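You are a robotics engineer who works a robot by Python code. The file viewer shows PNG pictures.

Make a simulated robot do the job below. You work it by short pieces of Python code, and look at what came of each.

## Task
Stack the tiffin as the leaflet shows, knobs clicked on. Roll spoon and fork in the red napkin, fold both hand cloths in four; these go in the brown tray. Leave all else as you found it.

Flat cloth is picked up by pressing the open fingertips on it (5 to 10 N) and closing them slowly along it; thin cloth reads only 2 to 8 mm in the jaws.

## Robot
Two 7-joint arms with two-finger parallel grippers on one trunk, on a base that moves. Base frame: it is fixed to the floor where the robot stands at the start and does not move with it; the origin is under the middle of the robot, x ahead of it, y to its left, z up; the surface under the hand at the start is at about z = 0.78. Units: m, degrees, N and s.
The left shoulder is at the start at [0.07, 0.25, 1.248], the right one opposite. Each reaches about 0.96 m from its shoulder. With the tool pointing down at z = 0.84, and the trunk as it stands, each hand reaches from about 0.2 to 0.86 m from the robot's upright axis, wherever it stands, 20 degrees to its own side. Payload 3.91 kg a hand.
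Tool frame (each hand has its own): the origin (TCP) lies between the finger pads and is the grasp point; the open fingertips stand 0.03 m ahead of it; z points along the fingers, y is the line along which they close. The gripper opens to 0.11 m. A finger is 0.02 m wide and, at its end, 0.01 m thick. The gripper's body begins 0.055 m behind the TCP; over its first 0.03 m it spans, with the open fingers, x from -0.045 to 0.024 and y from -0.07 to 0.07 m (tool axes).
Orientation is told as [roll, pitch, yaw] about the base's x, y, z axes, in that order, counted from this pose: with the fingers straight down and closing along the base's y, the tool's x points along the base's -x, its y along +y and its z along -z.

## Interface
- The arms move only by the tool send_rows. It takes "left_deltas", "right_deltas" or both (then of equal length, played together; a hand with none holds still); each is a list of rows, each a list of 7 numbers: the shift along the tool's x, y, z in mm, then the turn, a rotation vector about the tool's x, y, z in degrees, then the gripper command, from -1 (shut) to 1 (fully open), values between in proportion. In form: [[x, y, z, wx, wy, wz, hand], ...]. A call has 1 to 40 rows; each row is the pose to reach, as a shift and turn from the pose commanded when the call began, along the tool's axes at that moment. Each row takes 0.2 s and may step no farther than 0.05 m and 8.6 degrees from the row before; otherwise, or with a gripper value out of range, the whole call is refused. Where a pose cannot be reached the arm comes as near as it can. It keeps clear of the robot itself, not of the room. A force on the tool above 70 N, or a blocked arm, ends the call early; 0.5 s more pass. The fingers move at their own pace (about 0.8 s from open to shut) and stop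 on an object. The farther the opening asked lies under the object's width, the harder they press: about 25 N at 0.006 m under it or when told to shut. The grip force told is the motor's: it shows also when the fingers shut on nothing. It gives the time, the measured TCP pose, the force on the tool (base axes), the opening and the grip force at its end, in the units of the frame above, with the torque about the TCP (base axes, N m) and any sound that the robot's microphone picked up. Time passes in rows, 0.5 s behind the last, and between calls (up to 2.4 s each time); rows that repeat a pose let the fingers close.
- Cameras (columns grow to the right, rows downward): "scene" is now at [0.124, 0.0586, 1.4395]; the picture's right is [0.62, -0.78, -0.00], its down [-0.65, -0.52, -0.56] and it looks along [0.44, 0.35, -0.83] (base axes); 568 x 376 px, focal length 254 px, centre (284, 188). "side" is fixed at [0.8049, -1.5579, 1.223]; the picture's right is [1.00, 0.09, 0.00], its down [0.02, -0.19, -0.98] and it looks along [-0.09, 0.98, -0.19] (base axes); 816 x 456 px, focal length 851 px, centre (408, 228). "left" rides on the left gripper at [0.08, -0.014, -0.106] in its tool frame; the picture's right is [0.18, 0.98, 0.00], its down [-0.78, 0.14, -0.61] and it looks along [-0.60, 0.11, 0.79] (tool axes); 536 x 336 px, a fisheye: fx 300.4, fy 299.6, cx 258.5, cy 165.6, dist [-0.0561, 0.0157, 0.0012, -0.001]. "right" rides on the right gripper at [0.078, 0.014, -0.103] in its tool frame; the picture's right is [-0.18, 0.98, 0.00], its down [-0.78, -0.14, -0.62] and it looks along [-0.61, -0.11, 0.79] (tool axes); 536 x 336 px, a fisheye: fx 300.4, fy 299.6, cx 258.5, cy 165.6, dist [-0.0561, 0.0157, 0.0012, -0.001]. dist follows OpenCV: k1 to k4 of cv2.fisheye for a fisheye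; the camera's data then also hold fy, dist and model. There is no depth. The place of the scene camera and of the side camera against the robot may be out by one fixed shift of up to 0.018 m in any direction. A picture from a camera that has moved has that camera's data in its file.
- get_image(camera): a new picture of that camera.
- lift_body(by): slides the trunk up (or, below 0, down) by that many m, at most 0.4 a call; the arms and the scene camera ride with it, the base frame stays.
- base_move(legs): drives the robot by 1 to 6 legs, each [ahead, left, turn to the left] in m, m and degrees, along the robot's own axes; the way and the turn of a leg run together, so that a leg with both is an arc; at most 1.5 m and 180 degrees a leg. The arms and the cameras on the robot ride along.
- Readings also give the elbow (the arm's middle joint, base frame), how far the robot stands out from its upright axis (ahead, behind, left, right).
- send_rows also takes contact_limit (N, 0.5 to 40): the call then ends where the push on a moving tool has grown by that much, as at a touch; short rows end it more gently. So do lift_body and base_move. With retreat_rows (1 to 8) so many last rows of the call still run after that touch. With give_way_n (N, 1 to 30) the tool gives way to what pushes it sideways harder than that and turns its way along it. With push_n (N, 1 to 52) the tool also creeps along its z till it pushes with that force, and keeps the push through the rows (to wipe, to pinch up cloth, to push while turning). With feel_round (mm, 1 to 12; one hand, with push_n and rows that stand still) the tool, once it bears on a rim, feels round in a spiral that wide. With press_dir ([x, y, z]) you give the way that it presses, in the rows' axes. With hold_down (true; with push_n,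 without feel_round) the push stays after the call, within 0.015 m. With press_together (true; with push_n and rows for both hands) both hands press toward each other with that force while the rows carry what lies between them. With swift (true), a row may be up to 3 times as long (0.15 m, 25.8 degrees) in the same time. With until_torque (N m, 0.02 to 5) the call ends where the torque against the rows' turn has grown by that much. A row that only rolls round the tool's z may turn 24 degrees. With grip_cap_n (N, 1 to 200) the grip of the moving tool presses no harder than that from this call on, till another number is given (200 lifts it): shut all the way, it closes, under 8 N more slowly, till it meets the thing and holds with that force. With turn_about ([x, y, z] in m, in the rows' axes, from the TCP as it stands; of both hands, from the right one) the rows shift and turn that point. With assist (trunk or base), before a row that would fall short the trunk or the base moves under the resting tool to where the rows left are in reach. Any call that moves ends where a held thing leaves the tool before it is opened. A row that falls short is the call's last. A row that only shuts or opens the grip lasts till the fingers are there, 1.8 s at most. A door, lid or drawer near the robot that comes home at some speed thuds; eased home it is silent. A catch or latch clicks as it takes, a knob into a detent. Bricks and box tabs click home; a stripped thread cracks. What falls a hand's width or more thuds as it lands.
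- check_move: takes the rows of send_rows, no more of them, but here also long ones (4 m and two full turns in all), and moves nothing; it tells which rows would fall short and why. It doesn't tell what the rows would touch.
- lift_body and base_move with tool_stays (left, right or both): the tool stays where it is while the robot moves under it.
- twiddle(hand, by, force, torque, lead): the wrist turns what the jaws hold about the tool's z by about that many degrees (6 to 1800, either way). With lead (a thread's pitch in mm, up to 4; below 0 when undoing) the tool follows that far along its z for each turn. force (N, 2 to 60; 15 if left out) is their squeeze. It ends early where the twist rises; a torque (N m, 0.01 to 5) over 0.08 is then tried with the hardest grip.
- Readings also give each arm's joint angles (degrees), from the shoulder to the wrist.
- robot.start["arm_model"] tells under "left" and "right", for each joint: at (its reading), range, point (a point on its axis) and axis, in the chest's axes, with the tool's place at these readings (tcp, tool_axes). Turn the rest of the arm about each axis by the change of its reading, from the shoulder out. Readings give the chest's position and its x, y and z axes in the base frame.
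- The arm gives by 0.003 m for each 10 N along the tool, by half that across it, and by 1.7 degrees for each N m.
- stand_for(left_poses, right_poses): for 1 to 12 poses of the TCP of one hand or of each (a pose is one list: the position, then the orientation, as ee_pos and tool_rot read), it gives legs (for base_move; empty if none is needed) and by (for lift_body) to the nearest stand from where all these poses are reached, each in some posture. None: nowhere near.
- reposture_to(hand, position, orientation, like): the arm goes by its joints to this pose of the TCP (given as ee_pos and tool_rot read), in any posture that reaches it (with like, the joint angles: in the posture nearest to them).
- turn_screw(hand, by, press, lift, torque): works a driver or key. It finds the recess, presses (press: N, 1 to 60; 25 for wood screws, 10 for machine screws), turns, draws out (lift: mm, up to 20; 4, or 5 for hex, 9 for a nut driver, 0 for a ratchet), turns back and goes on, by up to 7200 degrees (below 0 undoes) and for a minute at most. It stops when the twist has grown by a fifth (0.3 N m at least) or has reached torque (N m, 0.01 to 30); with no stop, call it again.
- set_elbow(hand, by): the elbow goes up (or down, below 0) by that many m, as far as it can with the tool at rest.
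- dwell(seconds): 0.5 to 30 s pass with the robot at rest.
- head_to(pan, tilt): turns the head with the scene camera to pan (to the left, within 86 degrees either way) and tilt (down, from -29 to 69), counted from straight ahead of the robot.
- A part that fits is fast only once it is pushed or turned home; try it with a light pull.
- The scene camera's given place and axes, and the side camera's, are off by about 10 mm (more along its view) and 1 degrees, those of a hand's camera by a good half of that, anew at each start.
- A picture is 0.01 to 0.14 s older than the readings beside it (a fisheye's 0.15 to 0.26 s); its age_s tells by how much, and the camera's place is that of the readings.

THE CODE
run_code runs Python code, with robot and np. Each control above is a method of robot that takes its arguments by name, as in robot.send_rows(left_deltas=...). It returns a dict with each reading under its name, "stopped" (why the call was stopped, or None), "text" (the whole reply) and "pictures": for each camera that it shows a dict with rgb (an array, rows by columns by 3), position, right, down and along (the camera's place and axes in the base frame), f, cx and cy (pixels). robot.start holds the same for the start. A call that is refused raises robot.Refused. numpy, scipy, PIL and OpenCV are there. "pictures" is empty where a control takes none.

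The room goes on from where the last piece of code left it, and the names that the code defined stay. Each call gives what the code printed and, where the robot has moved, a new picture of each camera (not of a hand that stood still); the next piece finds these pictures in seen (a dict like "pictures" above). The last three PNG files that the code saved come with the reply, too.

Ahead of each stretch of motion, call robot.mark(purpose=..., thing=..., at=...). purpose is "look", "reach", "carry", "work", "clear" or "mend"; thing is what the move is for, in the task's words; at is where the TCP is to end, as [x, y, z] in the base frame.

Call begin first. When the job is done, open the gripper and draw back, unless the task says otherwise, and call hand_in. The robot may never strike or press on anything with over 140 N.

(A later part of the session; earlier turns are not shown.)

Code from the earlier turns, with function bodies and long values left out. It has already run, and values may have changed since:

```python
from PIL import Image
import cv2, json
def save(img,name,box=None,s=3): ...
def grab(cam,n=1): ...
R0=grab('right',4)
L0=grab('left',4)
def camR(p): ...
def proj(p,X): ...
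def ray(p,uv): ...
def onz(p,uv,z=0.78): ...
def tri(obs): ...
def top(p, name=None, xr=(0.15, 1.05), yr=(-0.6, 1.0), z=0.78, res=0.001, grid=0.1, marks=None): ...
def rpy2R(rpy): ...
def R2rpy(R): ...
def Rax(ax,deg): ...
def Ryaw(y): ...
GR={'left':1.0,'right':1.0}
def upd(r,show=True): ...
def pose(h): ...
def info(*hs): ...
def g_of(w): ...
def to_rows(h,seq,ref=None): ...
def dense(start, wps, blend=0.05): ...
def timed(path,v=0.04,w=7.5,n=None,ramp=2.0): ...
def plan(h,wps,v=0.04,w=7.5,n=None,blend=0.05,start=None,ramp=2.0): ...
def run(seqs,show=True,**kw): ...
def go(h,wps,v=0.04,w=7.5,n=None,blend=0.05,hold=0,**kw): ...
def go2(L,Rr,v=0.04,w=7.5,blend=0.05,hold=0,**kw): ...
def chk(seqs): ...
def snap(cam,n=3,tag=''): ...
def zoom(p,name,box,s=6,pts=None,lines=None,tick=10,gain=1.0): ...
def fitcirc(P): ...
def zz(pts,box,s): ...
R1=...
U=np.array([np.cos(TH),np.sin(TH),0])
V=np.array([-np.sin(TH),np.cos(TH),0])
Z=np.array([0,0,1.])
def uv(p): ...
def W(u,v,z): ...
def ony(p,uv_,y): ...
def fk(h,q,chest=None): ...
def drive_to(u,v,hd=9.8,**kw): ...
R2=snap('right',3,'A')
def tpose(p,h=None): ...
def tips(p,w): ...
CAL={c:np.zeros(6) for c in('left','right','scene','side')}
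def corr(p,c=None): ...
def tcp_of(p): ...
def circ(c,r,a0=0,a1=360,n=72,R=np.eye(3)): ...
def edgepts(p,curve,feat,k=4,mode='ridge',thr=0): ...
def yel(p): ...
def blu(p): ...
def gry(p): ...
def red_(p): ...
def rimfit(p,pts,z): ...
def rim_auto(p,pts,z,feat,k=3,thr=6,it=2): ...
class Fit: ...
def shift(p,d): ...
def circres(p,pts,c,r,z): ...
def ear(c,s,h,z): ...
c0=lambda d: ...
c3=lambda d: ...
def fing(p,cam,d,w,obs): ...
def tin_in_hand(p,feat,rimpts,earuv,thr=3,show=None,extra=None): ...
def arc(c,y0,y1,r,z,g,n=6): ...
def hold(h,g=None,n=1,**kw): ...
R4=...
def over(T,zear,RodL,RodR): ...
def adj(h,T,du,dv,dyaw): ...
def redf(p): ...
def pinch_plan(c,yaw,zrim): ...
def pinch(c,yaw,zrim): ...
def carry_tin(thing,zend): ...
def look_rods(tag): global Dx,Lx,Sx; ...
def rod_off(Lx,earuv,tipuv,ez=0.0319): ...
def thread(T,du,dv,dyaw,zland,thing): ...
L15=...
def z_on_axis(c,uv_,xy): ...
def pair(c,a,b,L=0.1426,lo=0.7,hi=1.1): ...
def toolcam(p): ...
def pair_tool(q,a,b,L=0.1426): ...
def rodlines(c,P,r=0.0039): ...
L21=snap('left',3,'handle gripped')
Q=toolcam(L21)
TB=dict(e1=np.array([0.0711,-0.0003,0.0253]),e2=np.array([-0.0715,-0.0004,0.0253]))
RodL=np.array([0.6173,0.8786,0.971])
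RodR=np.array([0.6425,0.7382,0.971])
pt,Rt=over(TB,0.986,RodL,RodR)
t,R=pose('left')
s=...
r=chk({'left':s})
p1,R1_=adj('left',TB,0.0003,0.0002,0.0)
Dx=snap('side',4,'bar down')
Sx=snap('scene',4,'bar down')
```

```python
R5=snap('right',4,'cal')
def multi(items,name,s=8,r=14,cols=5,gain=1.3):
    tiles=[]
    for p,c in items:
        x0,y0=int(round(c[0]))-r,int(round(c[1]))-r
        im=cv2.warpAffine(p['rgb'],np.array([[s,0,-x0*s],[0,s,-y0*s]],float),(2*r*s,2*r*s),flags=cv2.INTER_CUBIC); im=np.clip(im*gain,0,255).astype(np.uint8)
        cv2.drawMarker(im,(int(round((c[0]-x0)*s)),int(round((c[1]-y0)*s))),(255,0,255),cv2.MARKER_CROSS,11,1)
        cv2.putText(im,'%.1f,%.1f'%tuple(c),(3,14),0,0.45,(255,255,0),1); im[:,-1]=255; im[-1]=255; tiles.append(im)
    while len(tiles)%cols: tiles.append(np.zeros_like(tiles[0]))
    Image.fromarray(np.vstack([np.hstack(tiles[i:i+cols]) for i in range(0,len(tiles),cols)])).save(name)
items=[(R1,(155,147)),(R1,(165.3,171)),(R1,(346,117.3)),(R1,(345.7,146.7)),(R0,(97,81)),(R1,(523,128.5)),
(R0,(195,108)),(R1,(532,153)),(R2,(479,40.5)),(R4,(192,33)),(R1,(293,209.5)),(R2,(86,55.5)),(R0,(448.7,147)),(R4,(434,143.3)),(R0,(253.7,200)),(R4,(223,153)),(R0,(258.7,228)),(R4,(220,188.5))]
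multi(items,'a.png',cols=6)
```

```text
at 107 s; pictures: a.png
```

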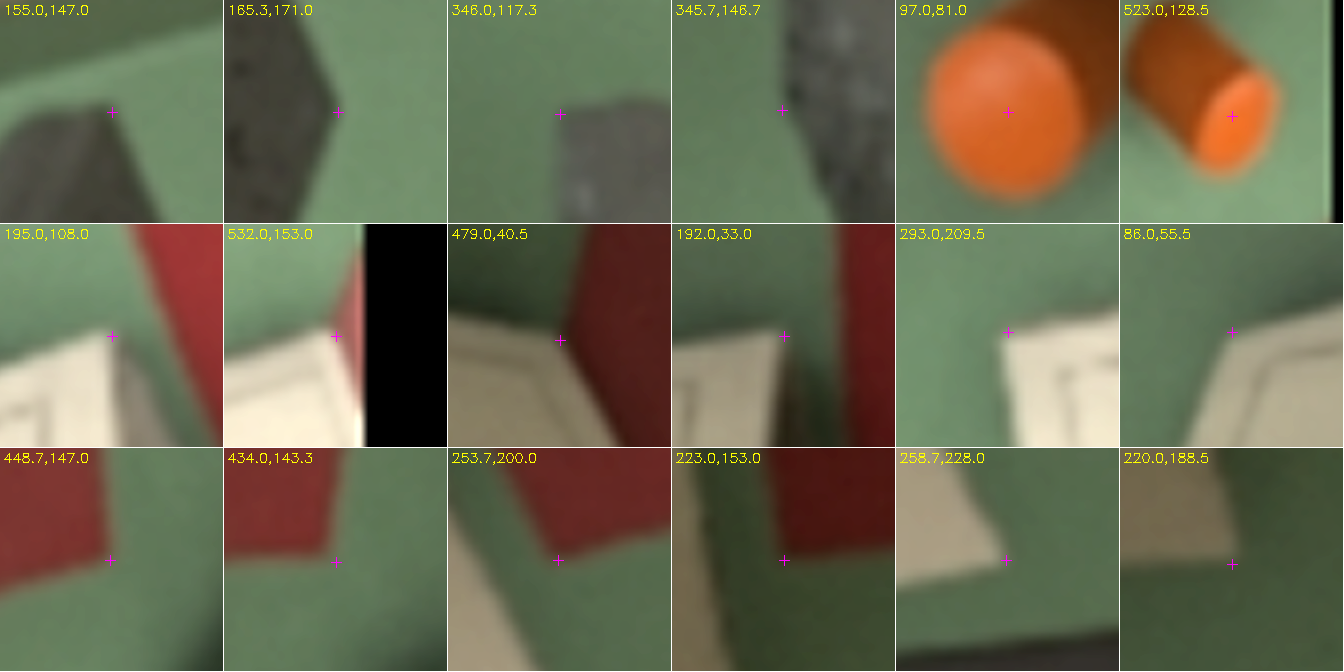

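```python
F=Fit()
F.add('cr',np.zeros(6),[0.003,0.003,0.006,0.008,0.008,0.008])
F.add('K',[0.392,-0.07,0.803],[1,1,0.002]);F.add('A',[0.455,0.0,0.783],[1,1,0.003]);F.add('B',[0.52,-0.41,0.783],[1,1,0.003]);F.add('N1',[0.54,0.28,0.782],[1,1,0.002]);F.add('N2',[0.575,0.03,0.782],[1,1,0.002]);F.add('C',[0.63,0.03,0.783],[1,1,0.003])
F.add('d1',[0,0,0],0.002);F.add('d2',[0,0,0],0.001);F.add('d4',[0,0,0],0.001)
cr0=lambda d:corr(R0,d['cr']); cr1=lambda d:shift(corr(R1,d['cr']),d['d1']); cr2=lambda d:shift(corr(R2,d['cr']),d['d1']+d['d2']); cr4=lambda d:shift(corr(R4,d['cr']),d['d1']+d['d4'])
ob=[(cr0,'K',(96.6,81.2)),(cr1,'K',(523.6,129.3)),(cr0,'A',(194.8,107.5)),(cr1,'A',(532,152)),(cr2,'A',(479,40.3)),(cr4,'A',(191.8,32.3)),(cr1,'B',(291.8,210)),(cr2,'B',(85.7,56)),
(cr0,'N1',(449,147.2)),(cr4,'N1',(432.6,142.8)),(cr0,'N2',(253.4,200.3)),(cr4,'N2',(222.7,153.4)),(cr0,'C',(258.8,228.2)),(cr4,'C',(221,188))]
F.fs=[(n,(lambda d,c=c,n=n,o=o:(proj(c(d),d[n])-o)/0.6)) for c,n,o in ob]
dl=dict(fx=0.0097,fw=0.0009,fz=0.0297)
F.fs.append(('f',lambda d:fing(R1,corr(R1,d['cr']),dl,0.11,[(1,-1,(154.2,145.6)),(-1,-1,(165.8,170.8)),(1,1,(345.7,116.3)),(-1,1,(345.5,146.7))])/0.7))
dr=F.solve()
CAL['right']=dr['cr'].copy()
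print('napkin corner by left cam',onz(corr(L15),(93,184),0.782),onz(corr(L0),(148,211.3),0.782))
```

```text
cr [ 0.0041 -0.0079 -0.0177  0.003  -0.0077  0.0014] +- [0.0008 0.001  0.0007 0.0057 0.0042 0.0022]
K [ 0.3791 -0.0727  0.8029] +- [0.0009 0.0014 0.0012]
A [0.4373 0.0086 0.7839] +- [0.0012 0.001  0.0015]
B [ 0.5045 -0.4077  0.7814] +- [0.0018 0.0014 0.0018]
N1 [0.5328 0.2946 0.782 ] +- [0.0019 0.0021 0.0019]
N2 [0.5727 0.0414 0.7811] +- [0.0023 0.001  0.002 ]
C [0.6245 0.0396 0.7821] +- [0.0035 0.0012 0.0028]
d1 [-0.0013  0.0001 -0.0008] +- [0.001  0.0009 0.0011]
d2 [-0.0003 -0.      0.    ] +- [0.0007 0.0008 0.0009]
d4 [-0.0005  0.     -0.0006] +- [0.0008 0.0009 0.0009]
   K [-0.  -0.2]
   K [-0.1  0.2]
   A [ 0.2 -0.5]
   A [-0.   0.1]
   A [ 0.1 -0.1]
   A [-0.2  0.4]
   B [0.1 0.2]
   B [-0.1 -0.1]
   N1 [-0.3 -0.1]
   N1 [0.3 0.2]
   N2 [-0.3  0.9]
   N2 [ 0.4 -0.6]
   C [0.3 0.7]
   C [-0.2 -0.6]
   f [ 0.5  0.7 -0.5  0.1 -0.4  0.4  0.5 -2.4]
napkin corner by left cam [0.5323 0.2922 0.782 ] [0.5323 0.2944 0.782 ]
at 107 s; pictures: none, as the robot has not moved
```

```python
t,R=pose('left'); g=g_of(0.048)
K2=np.array([0.4901,0.747,0.803]); K1=dr['K'].copy()
sl=[(t,R,g)]*2+plan('left',[(t+Z*0.062,R,g,0.015),(t+Z*0.062-U*0.10-V*0.02,R,g,0.05),(np.r_[K2[:2],0.862],Ryaw(-80),g)],start=(t,R,g),v=0.035)
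sr=plan('right',[(np.r_[K1[:2],0.91],Ryaw(-25),g,0.06),(np.r_[K1[:2],0.862],Ryaw(-30),g)],n=len(sl))
r=chk({'left':sl+[(sl[-1][0]-Z*0.045,sl[-1][1],g)],'right':sr+[(sr[-1][0]-Z*0.045,sr[-1][1],g)]})
if 'fall short' not in r['text']:
    robot.mark(purpose='reach',thing='knobs',at=[0.490,0.747,0.82])
    run({'left':sl,'right':sr})
    Lk=snap('left',3,'hover knob'); Rk=snap('right',3,'hover knob')
    def knoblines(c,K,r=0.0105,h=0.022): return [proj(c,circ(K,r)),proj(c,circ(K-Z*h,r))]
    zoom(Lk,'a.png',(200,50,330,170),7,gain=1.2,lines=knoblines(corr(Lk),K2)); zoom(Rk,'b.png',(190,50,320,170),7,gain=1.2,lines=knoblines(corr(Rk),K1))
```

```text
every row is in reach
t 111.0 stopped: None
   > left joints allow a turn about the tool's z of: [160.0, -200.0]
   > right joints allow a turn about the tool's z of: [320.0, -60.0]
left p [0.4913, 0.7467, 0.8621] rot [-0.1, 0.1, -79.8] F [0.0, -0.2, 0.2] T [0.02, 0.0, 0.0] w 0.048 gf 0.1 
    q [62.5, 53.3, -89.8, 119.6, 64.7, -79.5, -21.3] elbow [0.2849, 1.0472, 1.129]
right p [0.379, -0.0731, 0.8625] rot [-0.1, -0.2, -29.7] F [0.2, -0.1, -0.2] T [0.0, 0.03, 0.0] w 0.0476 gf 0.0 
    q [47.9, 113.4, -100.9, 126.5, -111.0, 40.7, -119.0] elbow [0.164, -0.1768, 1.3378]
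at 111 s; pictures: scene, right, left, side, a.png, b.png
```

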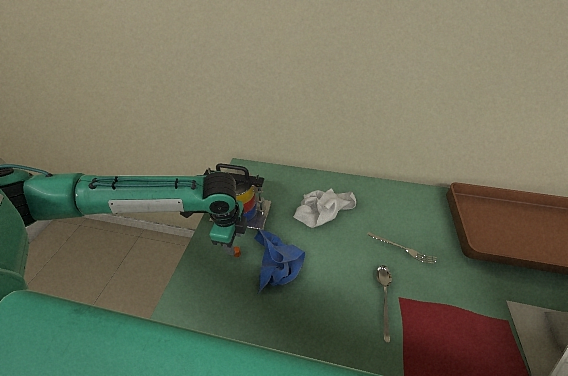

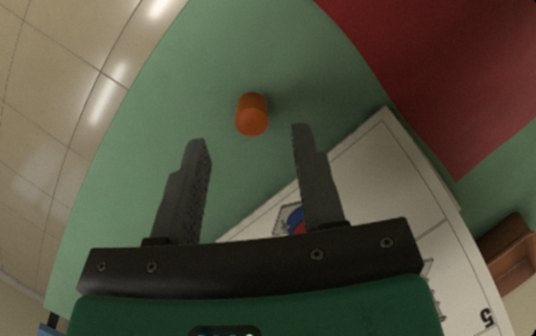

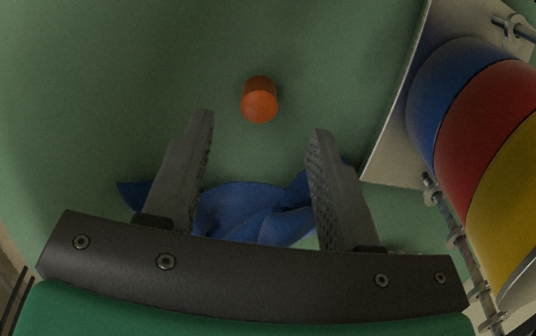

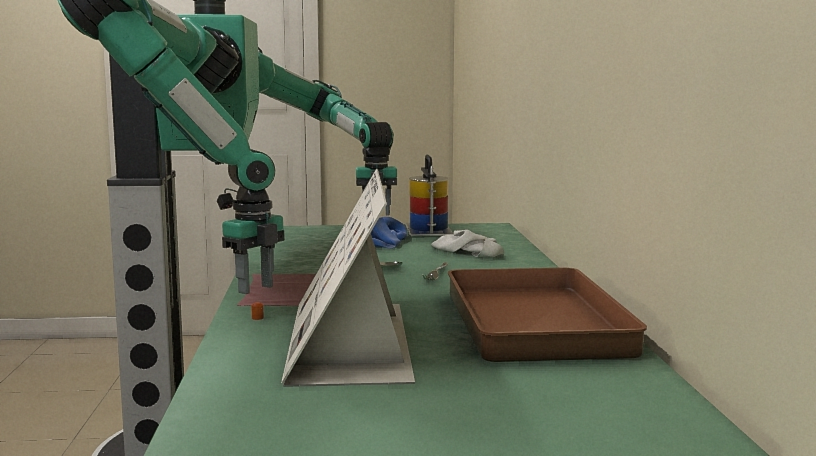

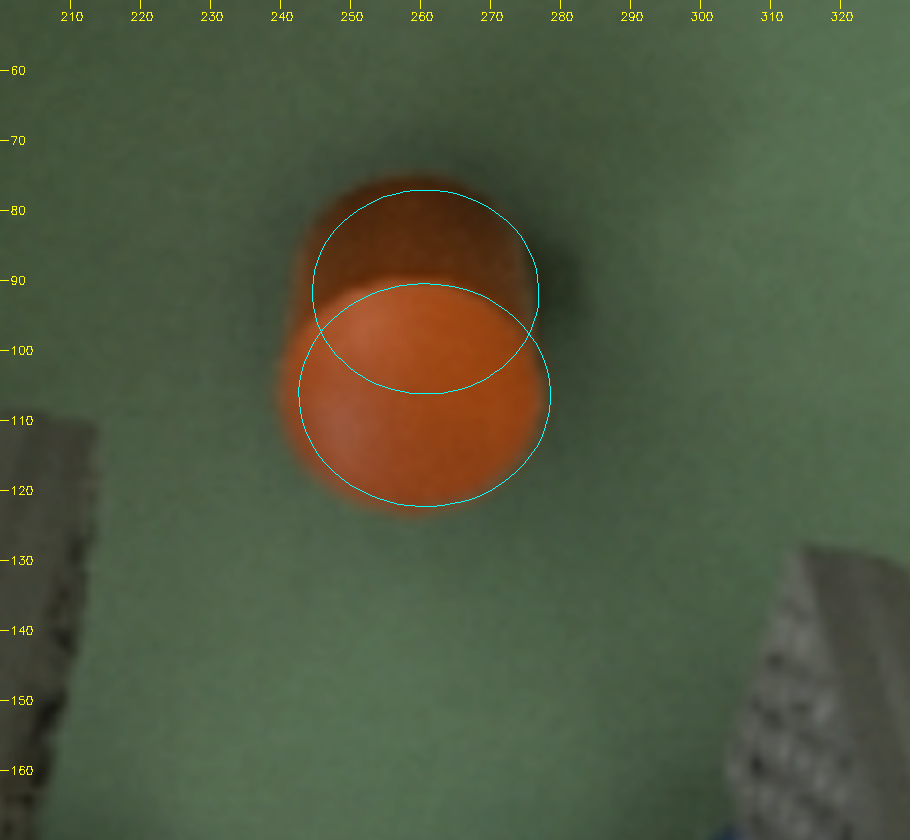

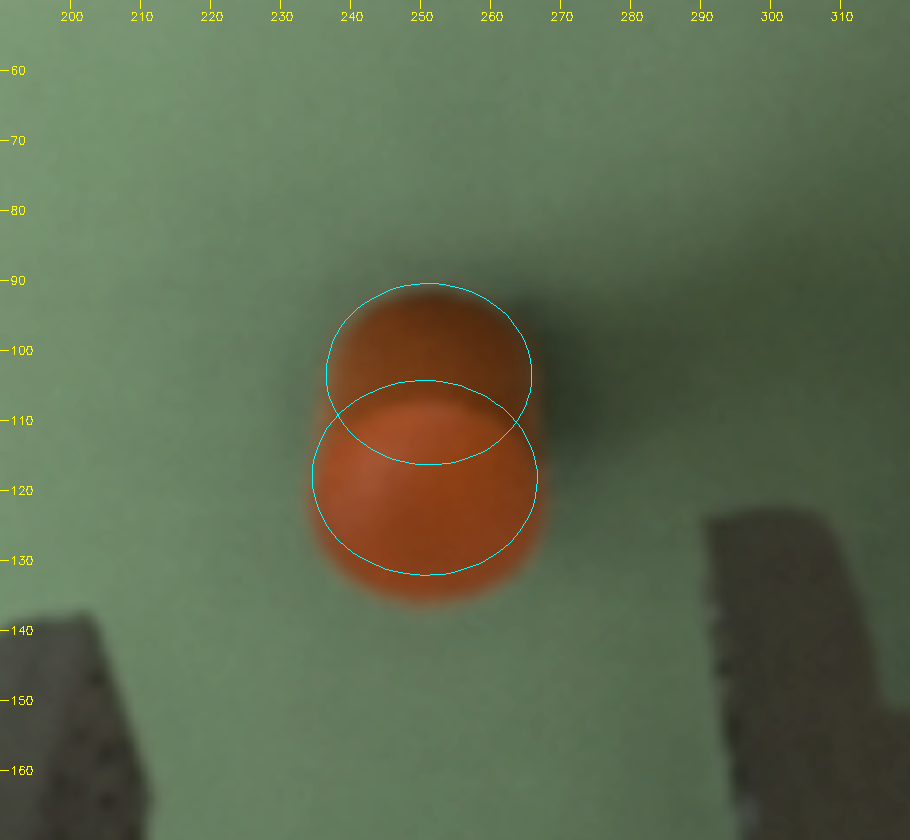

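```python
cl,cr=corr(Lk),corr(Rk)
def knobfit(c,ctop,ytop_base):
    out=[]
    for z in (0.803,0.805,0.807): out.append(onz(c,ctop,z))
    return np.array(out)
print(knobfit(cl,(258.9,106.2),75),knobfit(cr,(251.4,121.4),91.5))
print('base near edge',onz(cl,(259.5,75),0.7805),onz(cr,(251.7,91.6),0.7805))
oL=pose('left')[0]-tcp_of(Lk)[0]; oR=pose('right')[0]-tcp_of(Rk)[0]; print(oL,oR)
kl=onz(cl,(258.9,106.2),0.8045); kr=onz(cr,(251.4,121.4),0.805)
pl=np.r_[kl[:2],0.8155]+oL; pr=np.r_[kr[:2],0.8160]+oR
g=g_of(0.032)
go2([(pl+Z*0.025,Ryaw(-80),g_of(0.042),0.01),(pl,Ryaw(-80),g)],[(pr+Z*0.025,Ryaw(-30),g_of(0.042),0.01),(pr,Ryaw(-30),g)],v=0.016)
GR['left']=GR['right']=-1
upd(robot.send_rows(left_deltas=[[0,0,0,0,0,0,-1]]*2,right_deltas=[[0,0,0,0,0,0,-1]]*2,grip_cap_n=12)); info()
Lk2=snap('left',3,'knob gripped'); Rk2=snap('right',3,'knob gripped')
zoom(Lk2,'a.png',(200,80,330,200),7,gain=1.3); zoom(Rk2,'b.png',(190,90,320,210),7,gain=1.3)
```

```text
[[0.489  0.747  0.803 ]
 [0.4887 0.7479 0.805 ]
 [0.4884 0.7488 0.807 ]] [[ 0.3811 -0.0736  0.803 ]
 [ 0.3802 -0.0729  0.805 ]
 [ 0.3794 -0.0721  0.807 ]]
base near edge [0.4852 0.7577 0.7805] [ 0.3722 -0.0663  0.7805]
[ 0.      0.0009 -0.0001] [-0.0002 -0.0002  0.    ]
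t 112.5 stopped: None
   > left joints allow a turn about the tool's z of: [160.0, -240.0]
   > right joints allow a turn about the tool's z of: [320.0, -60.0]
left p [0.4884, 0.7484, 0.8162] rot [0.1, 0.2, -79.9] F [0.3, -0.1, 0.2] T [0.01, 0.05, 0.0] w 0.0332 gf 0.0 
    q [59.2, 52.0, -92.6, 115.9, 60.2, -75.0, -21.5] elbow [0.2851, 1.0408, 1.113]
right p [0.3798, -0.0731, 0.8158] rot [0.1, 0.3, -30.1] F [0.4, 0.0, 0.0] T [-0.01, 0.06, -0.01] w 0.0336 gf 0.0 
    q [46.7, 107.0, -105.3, 121.6, -115.9, 36.2, -113.8] elbow [0.1981, -0.1851, 1.311]
t 114.0 stopped: None
   > left joints allow a turn about the tool's z of: [160.0, -240.0]
   > right joints allow a turn about the tool's z of: [320.0, -60.0]
left p [0.4888, 0.7484, 0.8163] rot [0.0, -0.1, -79.9] F [-0.2, -0.1, -0.1] T [0.02, -0.03, 0.0] w 0.0212 gf 11.6 
    q [59.2, 52.1, -92.4, 115.8, 60.5, -74.8, -21.8] elbow [0.284, 1.041, 1.1131]
right p [0.3802, -0.0728, 0.8158] rot [0.1, 0.2, -30.1] F [0.2, 0.0, -0.2] T [0.0, 0.02, 0.0] w 0.0216 gf 11.8 
    q [46.7, 107.0, -105.3, 121.7, -116.3, 36.1, -113.4] elbow [0.1981, -0.1851, 1.311]
at 114 s; pictures: scene, right, left, side, a.png, b.png
```

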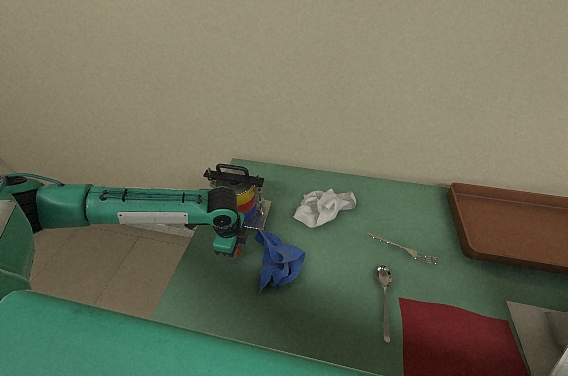

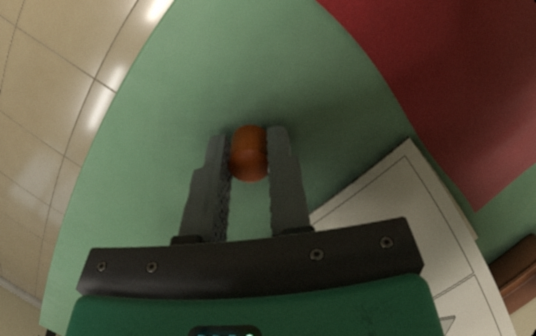

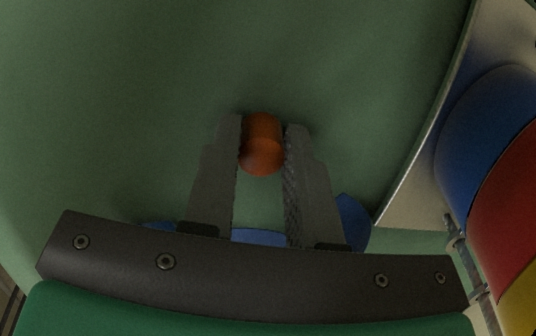

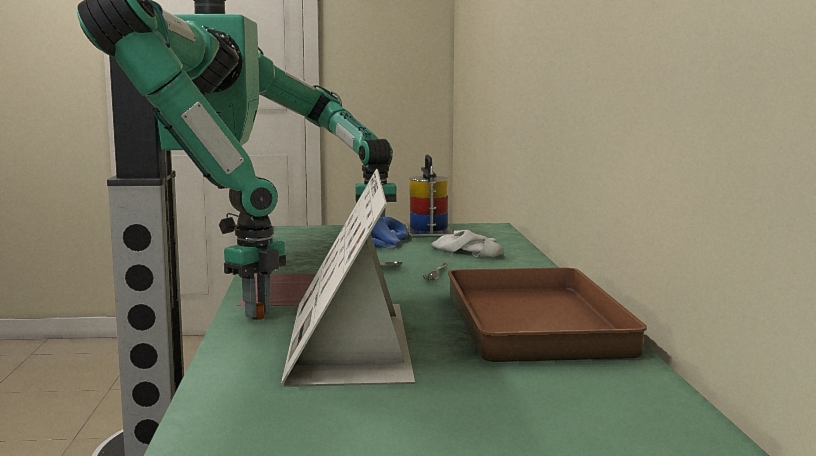

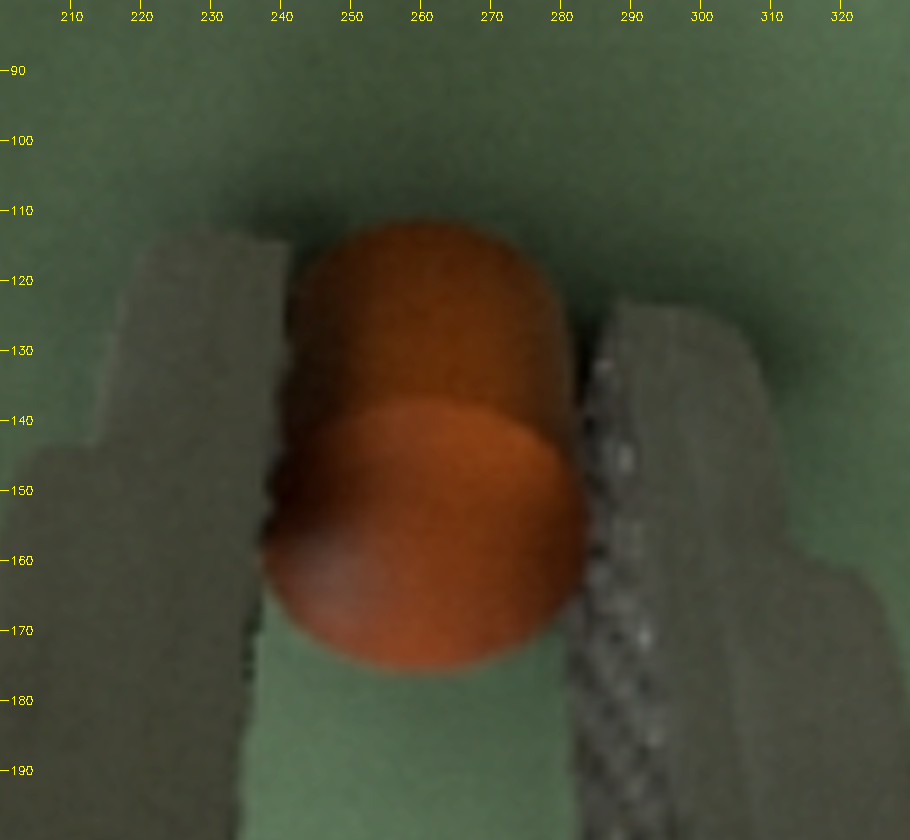

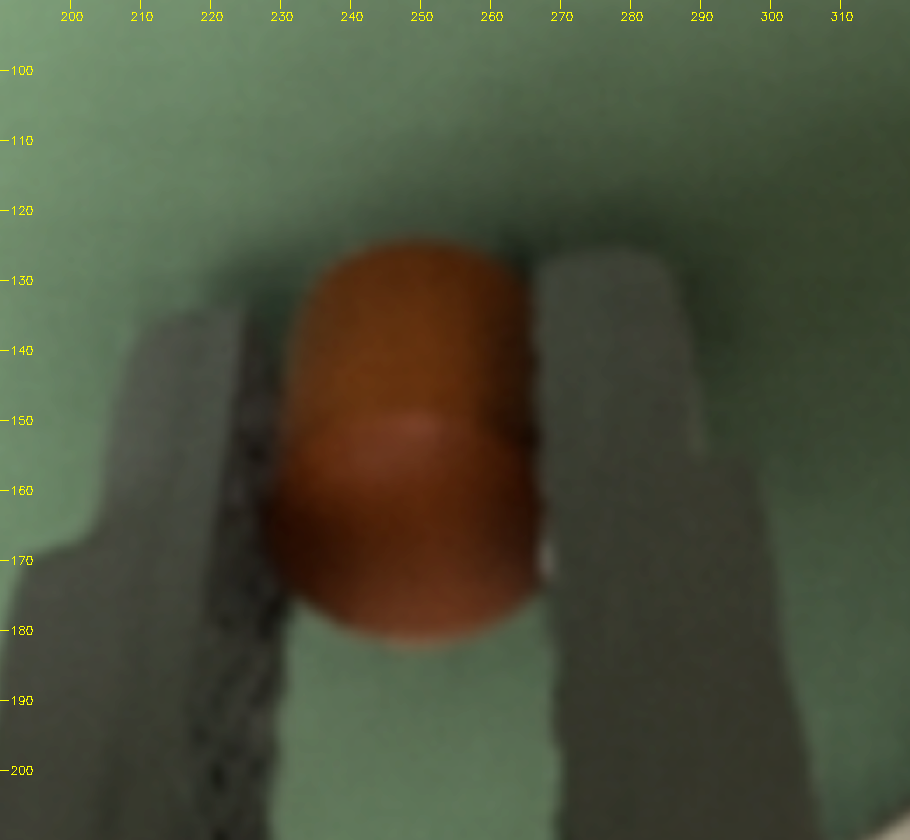

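```python
QL=toolcam(Lk2); QR=toolcam(Rk2)
print('left knob in tool',onz(QL,(260.7,156.7),0.0118),onz(QL,(260,111.2),0.0358)); print('right',onz(QR,(248.7,165.7),0.011),onz(QR,(249.5,124),0.0353))
tl,Rl=pose('left'); tr,Rr=pose('right')
pl=np.r_[RodL[:2],1.036]
wl=[(tl+Z*0.06,Rl,-1,0.04),(pl-U*0.09+Z*0.008,Ryaw(-80),-1,0.06),(pl,Ryaw(-80),-1)]
wr=[(tr+Z*0.08,Rr,-1,0.05),(W(0.5,0.1,0.98),Ryaw(-50),-1,0.1),(W(0.66,0.40,1.04),Ryaw(-80),-1)]
n=len(plan('right',wr,v=0.042)); sl=plan('left',wl,n=n); sr=plan('right',wr,n=n)
print(n); r=chk({'left':sl,'right':sr})
if 'fall short' not in r['text']:
    robot.mark(purpose='carry',thing='knobs',at=list(map(float,np.r_[RodL[:2],0.985])))
    run({'left':sl,'right':sr},grip_cap_n=200)
    Lx=snap('left',4,'knob over'); Dx=snap('side',4,'knob over')
    zoom(Lx,'a.png',(210,40,310,140),9,gain=1.4,pts=proj(corr(Lx),RodL)); zoom(Dx,'b.png',(395,125,465,185),12,tick=5)
```

```text
left knob in tool [-0.0003 -0.0004  0.0118] [ 0.0103 -0.0028  0.0358]
right [-0.0005 -0.      0.011 ] [0.0103 0.002  0.0353]
19
every row is in reach
t 118.9 stopped: None
   > left joints allow a turn about the tool's z of: [120.0, -220.0]
   > right joints allow a turn about the tool's z of: [180.0, -160.0]
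left p [0.6172, 0.8775, 1.0351] rot [-0.2, -0.1, -80.3] F [0.0, 0.2, -0.2] T [-0.03, 0.0, 0.0] w 0.021 gf 24.7 
    q [80.7, 56.3, -80.3, 100.0, 85.2, -92.8, -47.2] elbow [0.293, 1.0611, 1.2118]
right p [0.5836, 0.5054, 1.0401] rot [0.0, -0.2, -80.3] F [0.4, -0.1, -0.3] T [0.01, 0.05, -0.01] w 0.0212 gf 24.4 
    q [78.3, 23.2, -79.1, 109.8, -98.3, 99.5, -4.7] elbow [0.5909, 0.138, 1.1752]
at 119 s; pictures: scene, right, left, side, a.png, b.png
```

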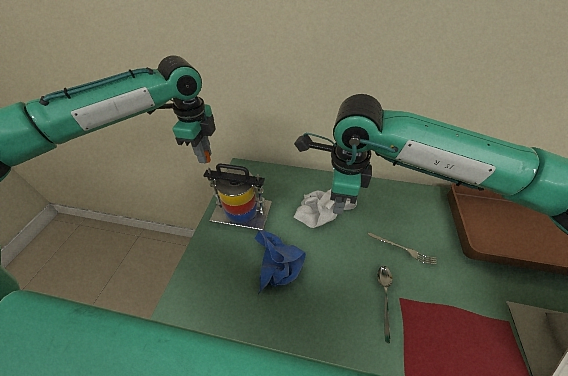

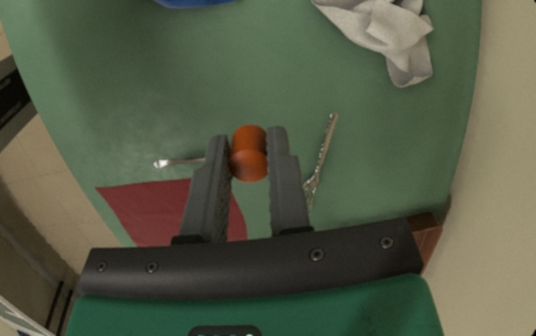

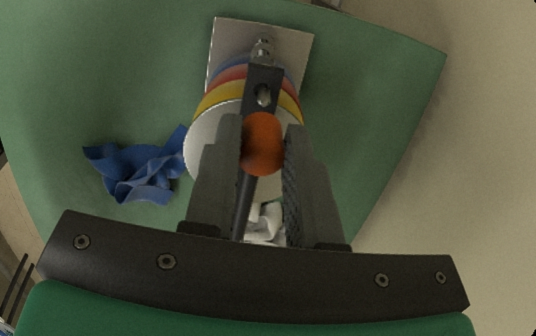

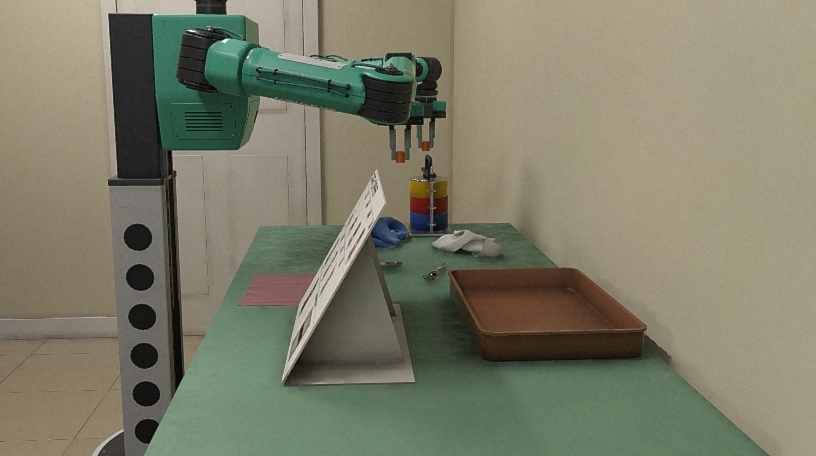

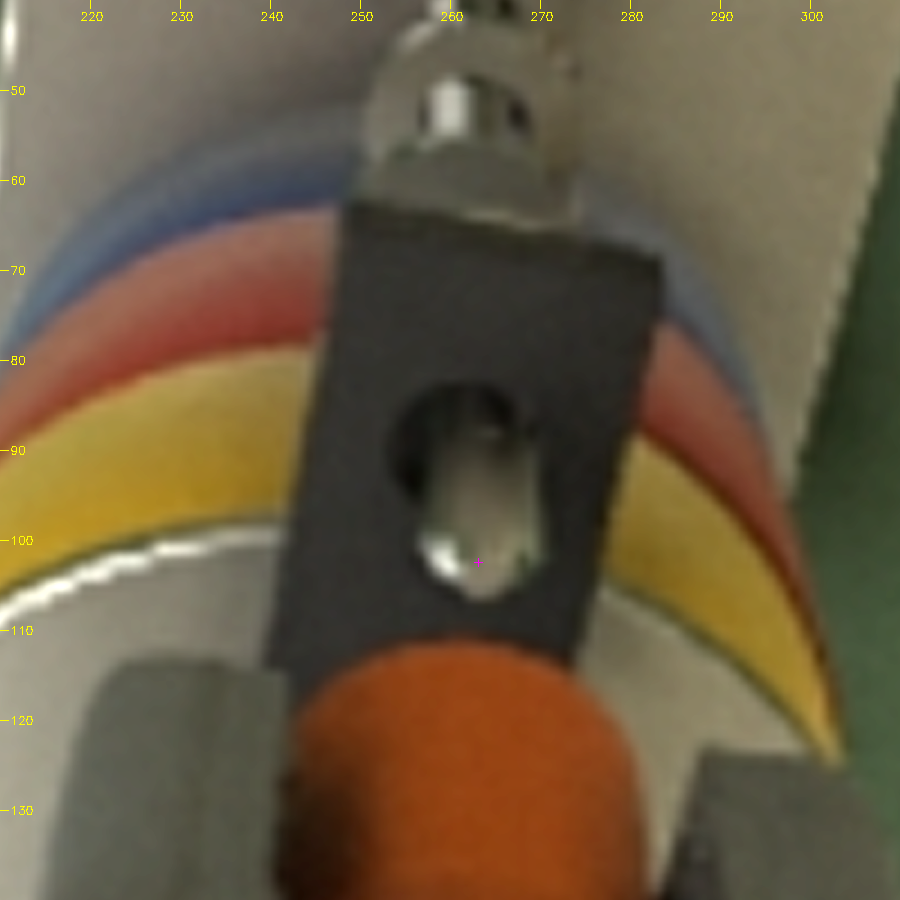

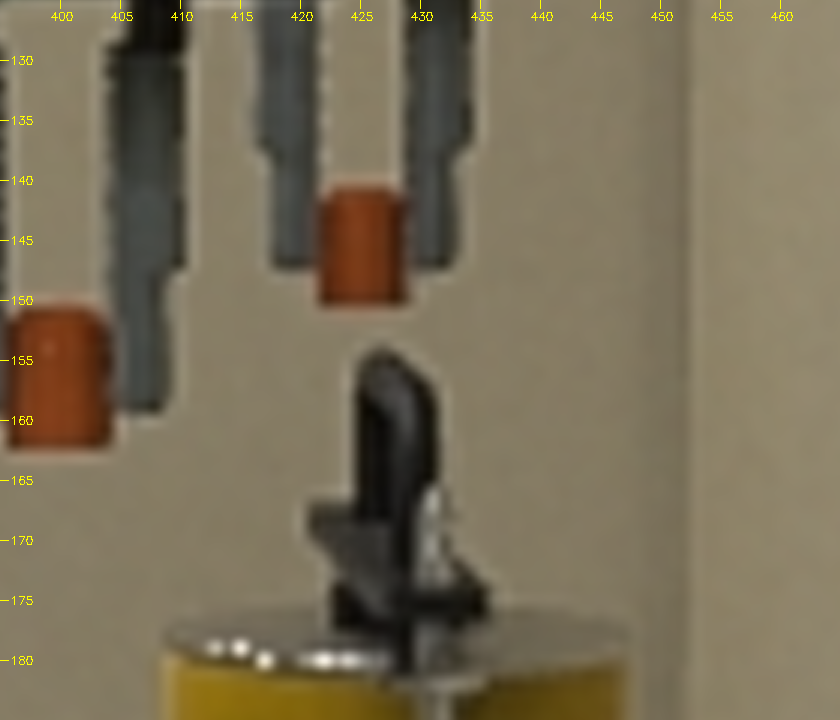

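```python
t,R=tcp_of(Lx); ax=t+R@np.array([-0.0004,-0.0004,0.0358]); tip=onz(corr(Lx),(263.6,104),0.971); dd=tip-ax; print(ax,tip,uv(dd))
tl,Rl=pose('left'); p1=tl+np.r_[dd[:2],0]; Rk_=Ryaw(-80.3)
robot.mark(purpose='work',thing='left knob',at=list(map(float,np.r_[p1[:2],0.985])))
run({'left':plan('left',[(p1-Z*0.012,Rk_,-1,0.005),(np.r_[p1[:2],0.980],Rk_,-1)],v=0.005,ramp=1)},contact_limit=5)
Dx=snap('side',3,'knob on'); zoom(Dx,'b.png',(405,140,455,190),16,tick=5)
```

```text
[0.6168 0.876  0.9995] [0.618  0.8777 0.971 ] [ 0.0014  0.0014 -0.0285]
t 121.4 stopped: stopped in row 10 (left hand): the force on the tool changed by as much as was asked; the commanded pose now lies on the row's line, as far along as the tool got
   > left joints allow a turn about the tool's z of: [120.0, -220.0]
   > stopped in row 10 (left hand): the force on the tool changed by as much as was asked; the commanded pose now lies on the row's line, as far along as the tool got
left p [0.6191, 0.8795, 1.002] rot [0.2, 0.0, -80.3] F [0.2, -0.1, 0.0] T [0.04, 0.06, -0.01] w 0.021 gf 24.0 
    q [77.7, 56.1, -81.0, 99.3, 82.7, -89.5, -47.7] elbow [0.291, 1.0599, 1.1979]
at 121 s; pictures: scene, left, side, b.png
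```

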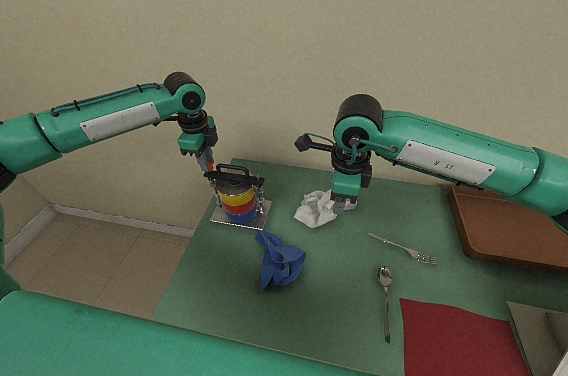

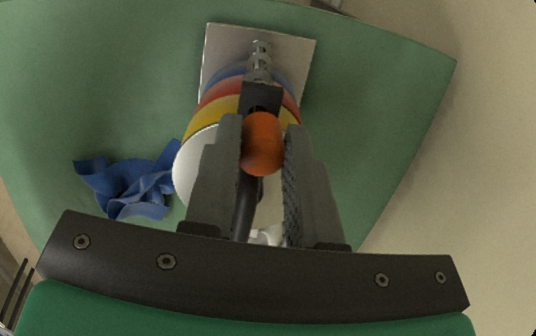

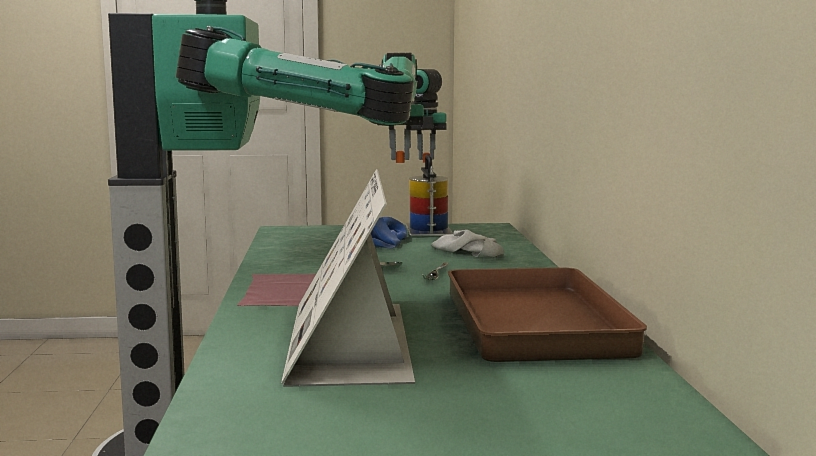

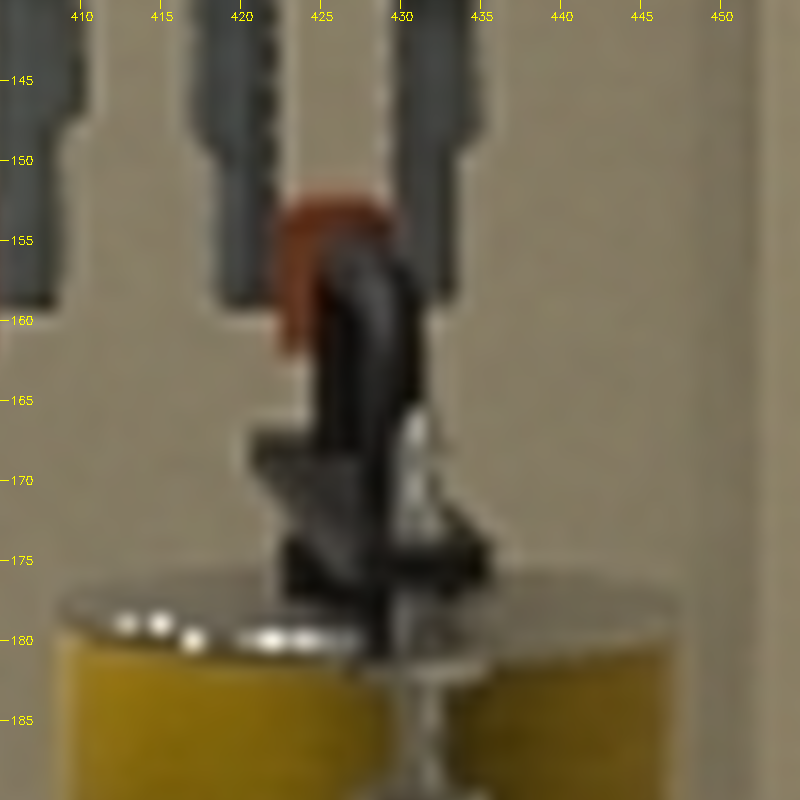

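```python
t,R=pose('left')
run({'left':[(t-Z*0.0015,R,-1),(t-Z*0.003,R,-1),(t-Z*0.003,R,-1)]})
```

```text
t 122.0 stopped: None
   > left joints allow a turn about the tool's z of: [120.0, -220.0]
left p [0.6187, 0.8796, 0.9987] rot [0.2, 0.0, -80.3] F [-0.2, 0.4, -0.2] T [0.02, 0.05, -0.01] w 0.021 gf 24.2 
    q [77.4, 56.1, -81.1, 99.2, 82.5, -89.3, -47.7] elbow [0.291, 1.0599, 1.1972]
at 122 s; pictures: scene, left, side
```

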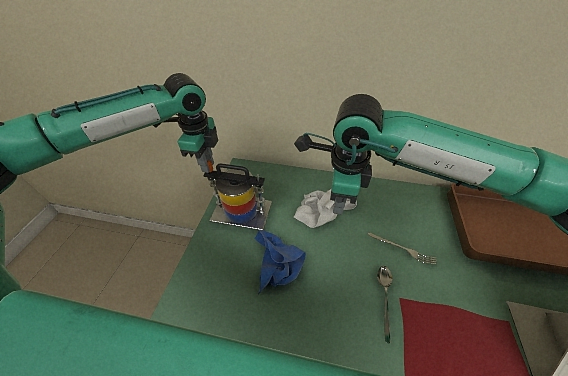

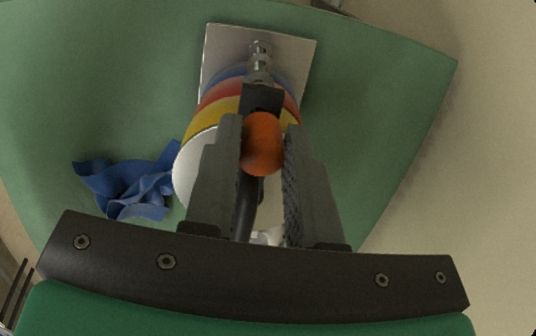

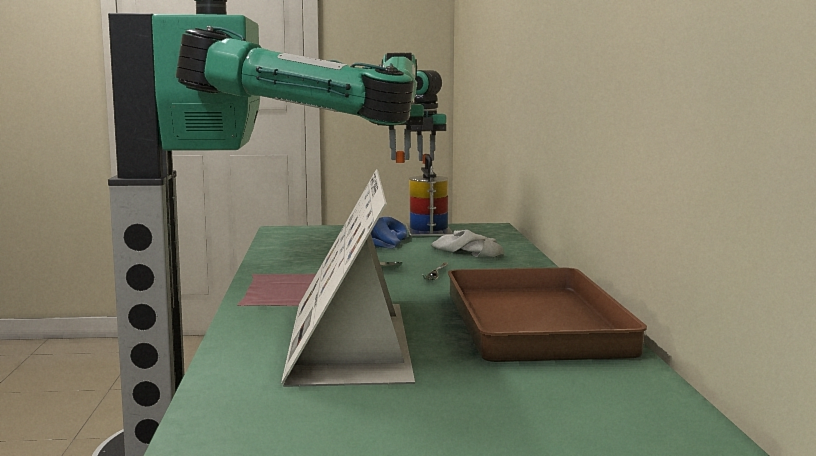

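```python
t,R=pose('left')
r=run({'left':plan('left',[(np.r_[t[:2],0.977],R,-1)],v=0.0025,ramp=1)},contact_limit=22)
print(r['text'])
Dx=snap('side',3,'knob on'); zoom(Dx,'b.png',(405,140,455,190),16,tick=5)
Lx=snap('left',3,'knob on'); zoom(Lx,'a.png',(200,70,320,190),7,gain=1.4)
```

```text
t 124.2 stopped: None
   > left joints allow a turn about the tool's z of: [120.0, -220.0]
   > heard: snap
left p [0.6185, 0.8802, 0.9865] rot [0.3, 0.0, -80.3] F [-3.5, 2.5, 19.0] T [0.02, 0.16, -0.04] w 0.0212 gf 23.9 
    q [76.1, 55.8, -81.3, 98.5, 81.6, -88.0, -48.1] elbow [0.2921, 1.059, 1.192]
time_s: 124.2
left_ee_pos: [0.6185, 0.8802, 0.9865]
left_tool_rot: [0.3, 0.0, -80.3]
left_force: [-3.5, 2.5, 19.0]
left_wrist_torque: [0.02, 0.16, -0.04]
left_grip_width: 0.0212
left_gripper_force: 23.9
left_joint angles: [76.1, 55.8, -81.3, 98.5, 81.6, -88.0, -48.1]
left_elbow: [0.2921, 1.059, 1.192]
right_ee_pos: [0.5822, 0.5052, 1.0403]
right_tool_rot: [0.1, -0.2, -80.3]
right_force: [0.4, 0.1, -0.3]
right_wrist_torque: [-0.02, 0.05, 0.0]
right_grip_width: 0.0212
right_gripper_force: 24.0
right_joint angles: [78.3, 23.1, -79.2, 109.6, -98.4, 99.5, -4.9]
right_elbow: [0.5907, 0.1391, 1.1739]
left joints allow a turn about the tool's z of: [120.0, -220.0]
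trunk travel left (down, up): [-0.682, 0.258]
robot x, y, heading: [0.088, 0.4478, 10.3]
stands out: [0.65, 0.29, 0.65, 0.46]
chest position: [0.0937, 0.446, 1.2466]
chest axes: [[0.9846, 0.175, -0.002], [-0.175, 0.9846, -0.0006], [0.0018, 0.0009, 1.0]]
head pan, tilt: [11.9, 48.0]
heard: snap
at 124 s; pictures: scene, left, side, b.png, a.png
```

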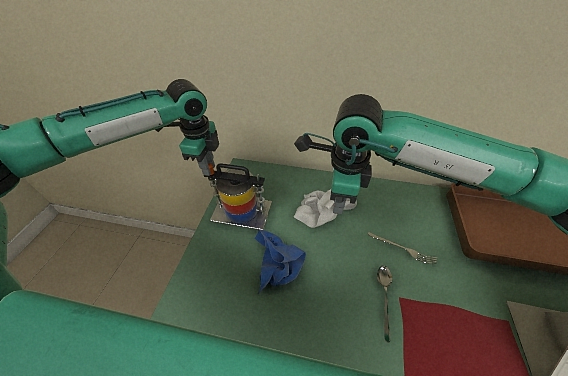

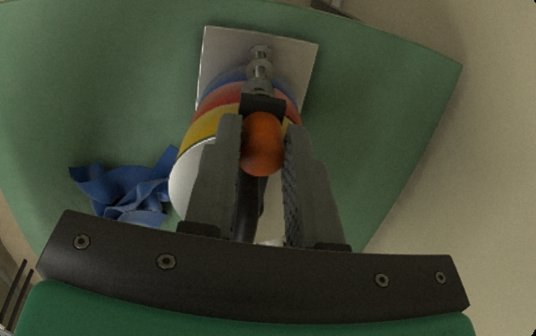

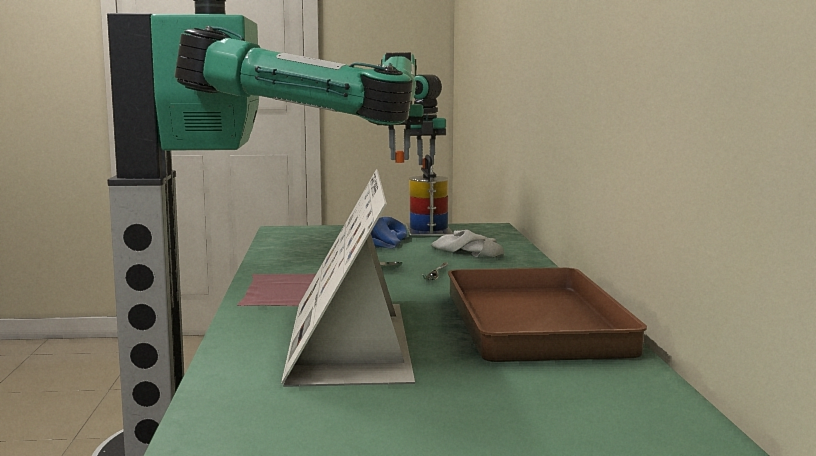

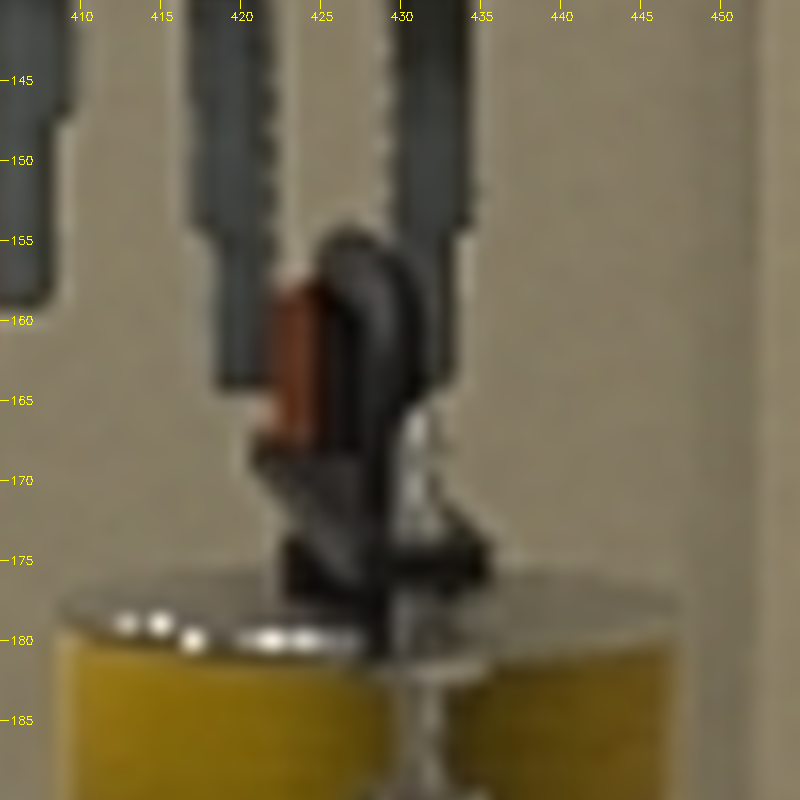

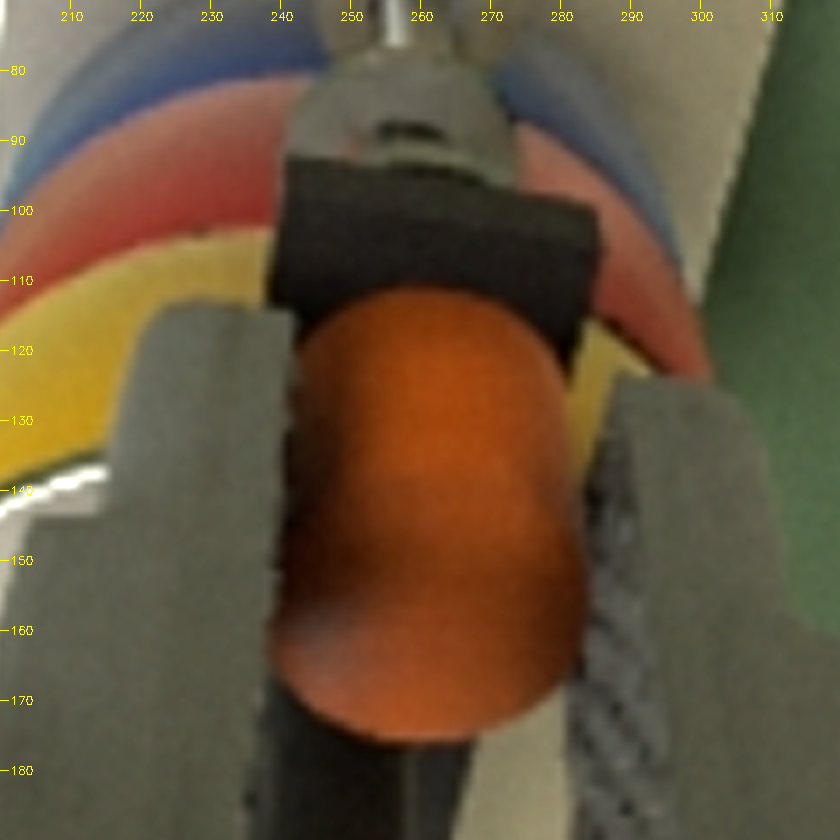

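```python
r=upd(robot.send_rows(left_deltas=[[0,0,-z,0,0,0,-1] for z in (5,9,11.3,11.3)])); info('left')
```

```text
t 125.1 stopped: None
   > left joints allow a turn about the tool's z of: [120.0, -220.0]
left p [0.6186, 0.8802, 0.9864] rot [0.1, -0.1, -80.3] F [-1.8, 0.0, -4.0] T [-0.01, 0.0, 0.01] w 0.021 gf 24.6 
    q [76.1, 56.0, -81.1, 99.0, 81.7, -88.3, -47.9] elbow [0.2907, 1.0602, 1.192]
at 125 s; pictures: scene, side
```

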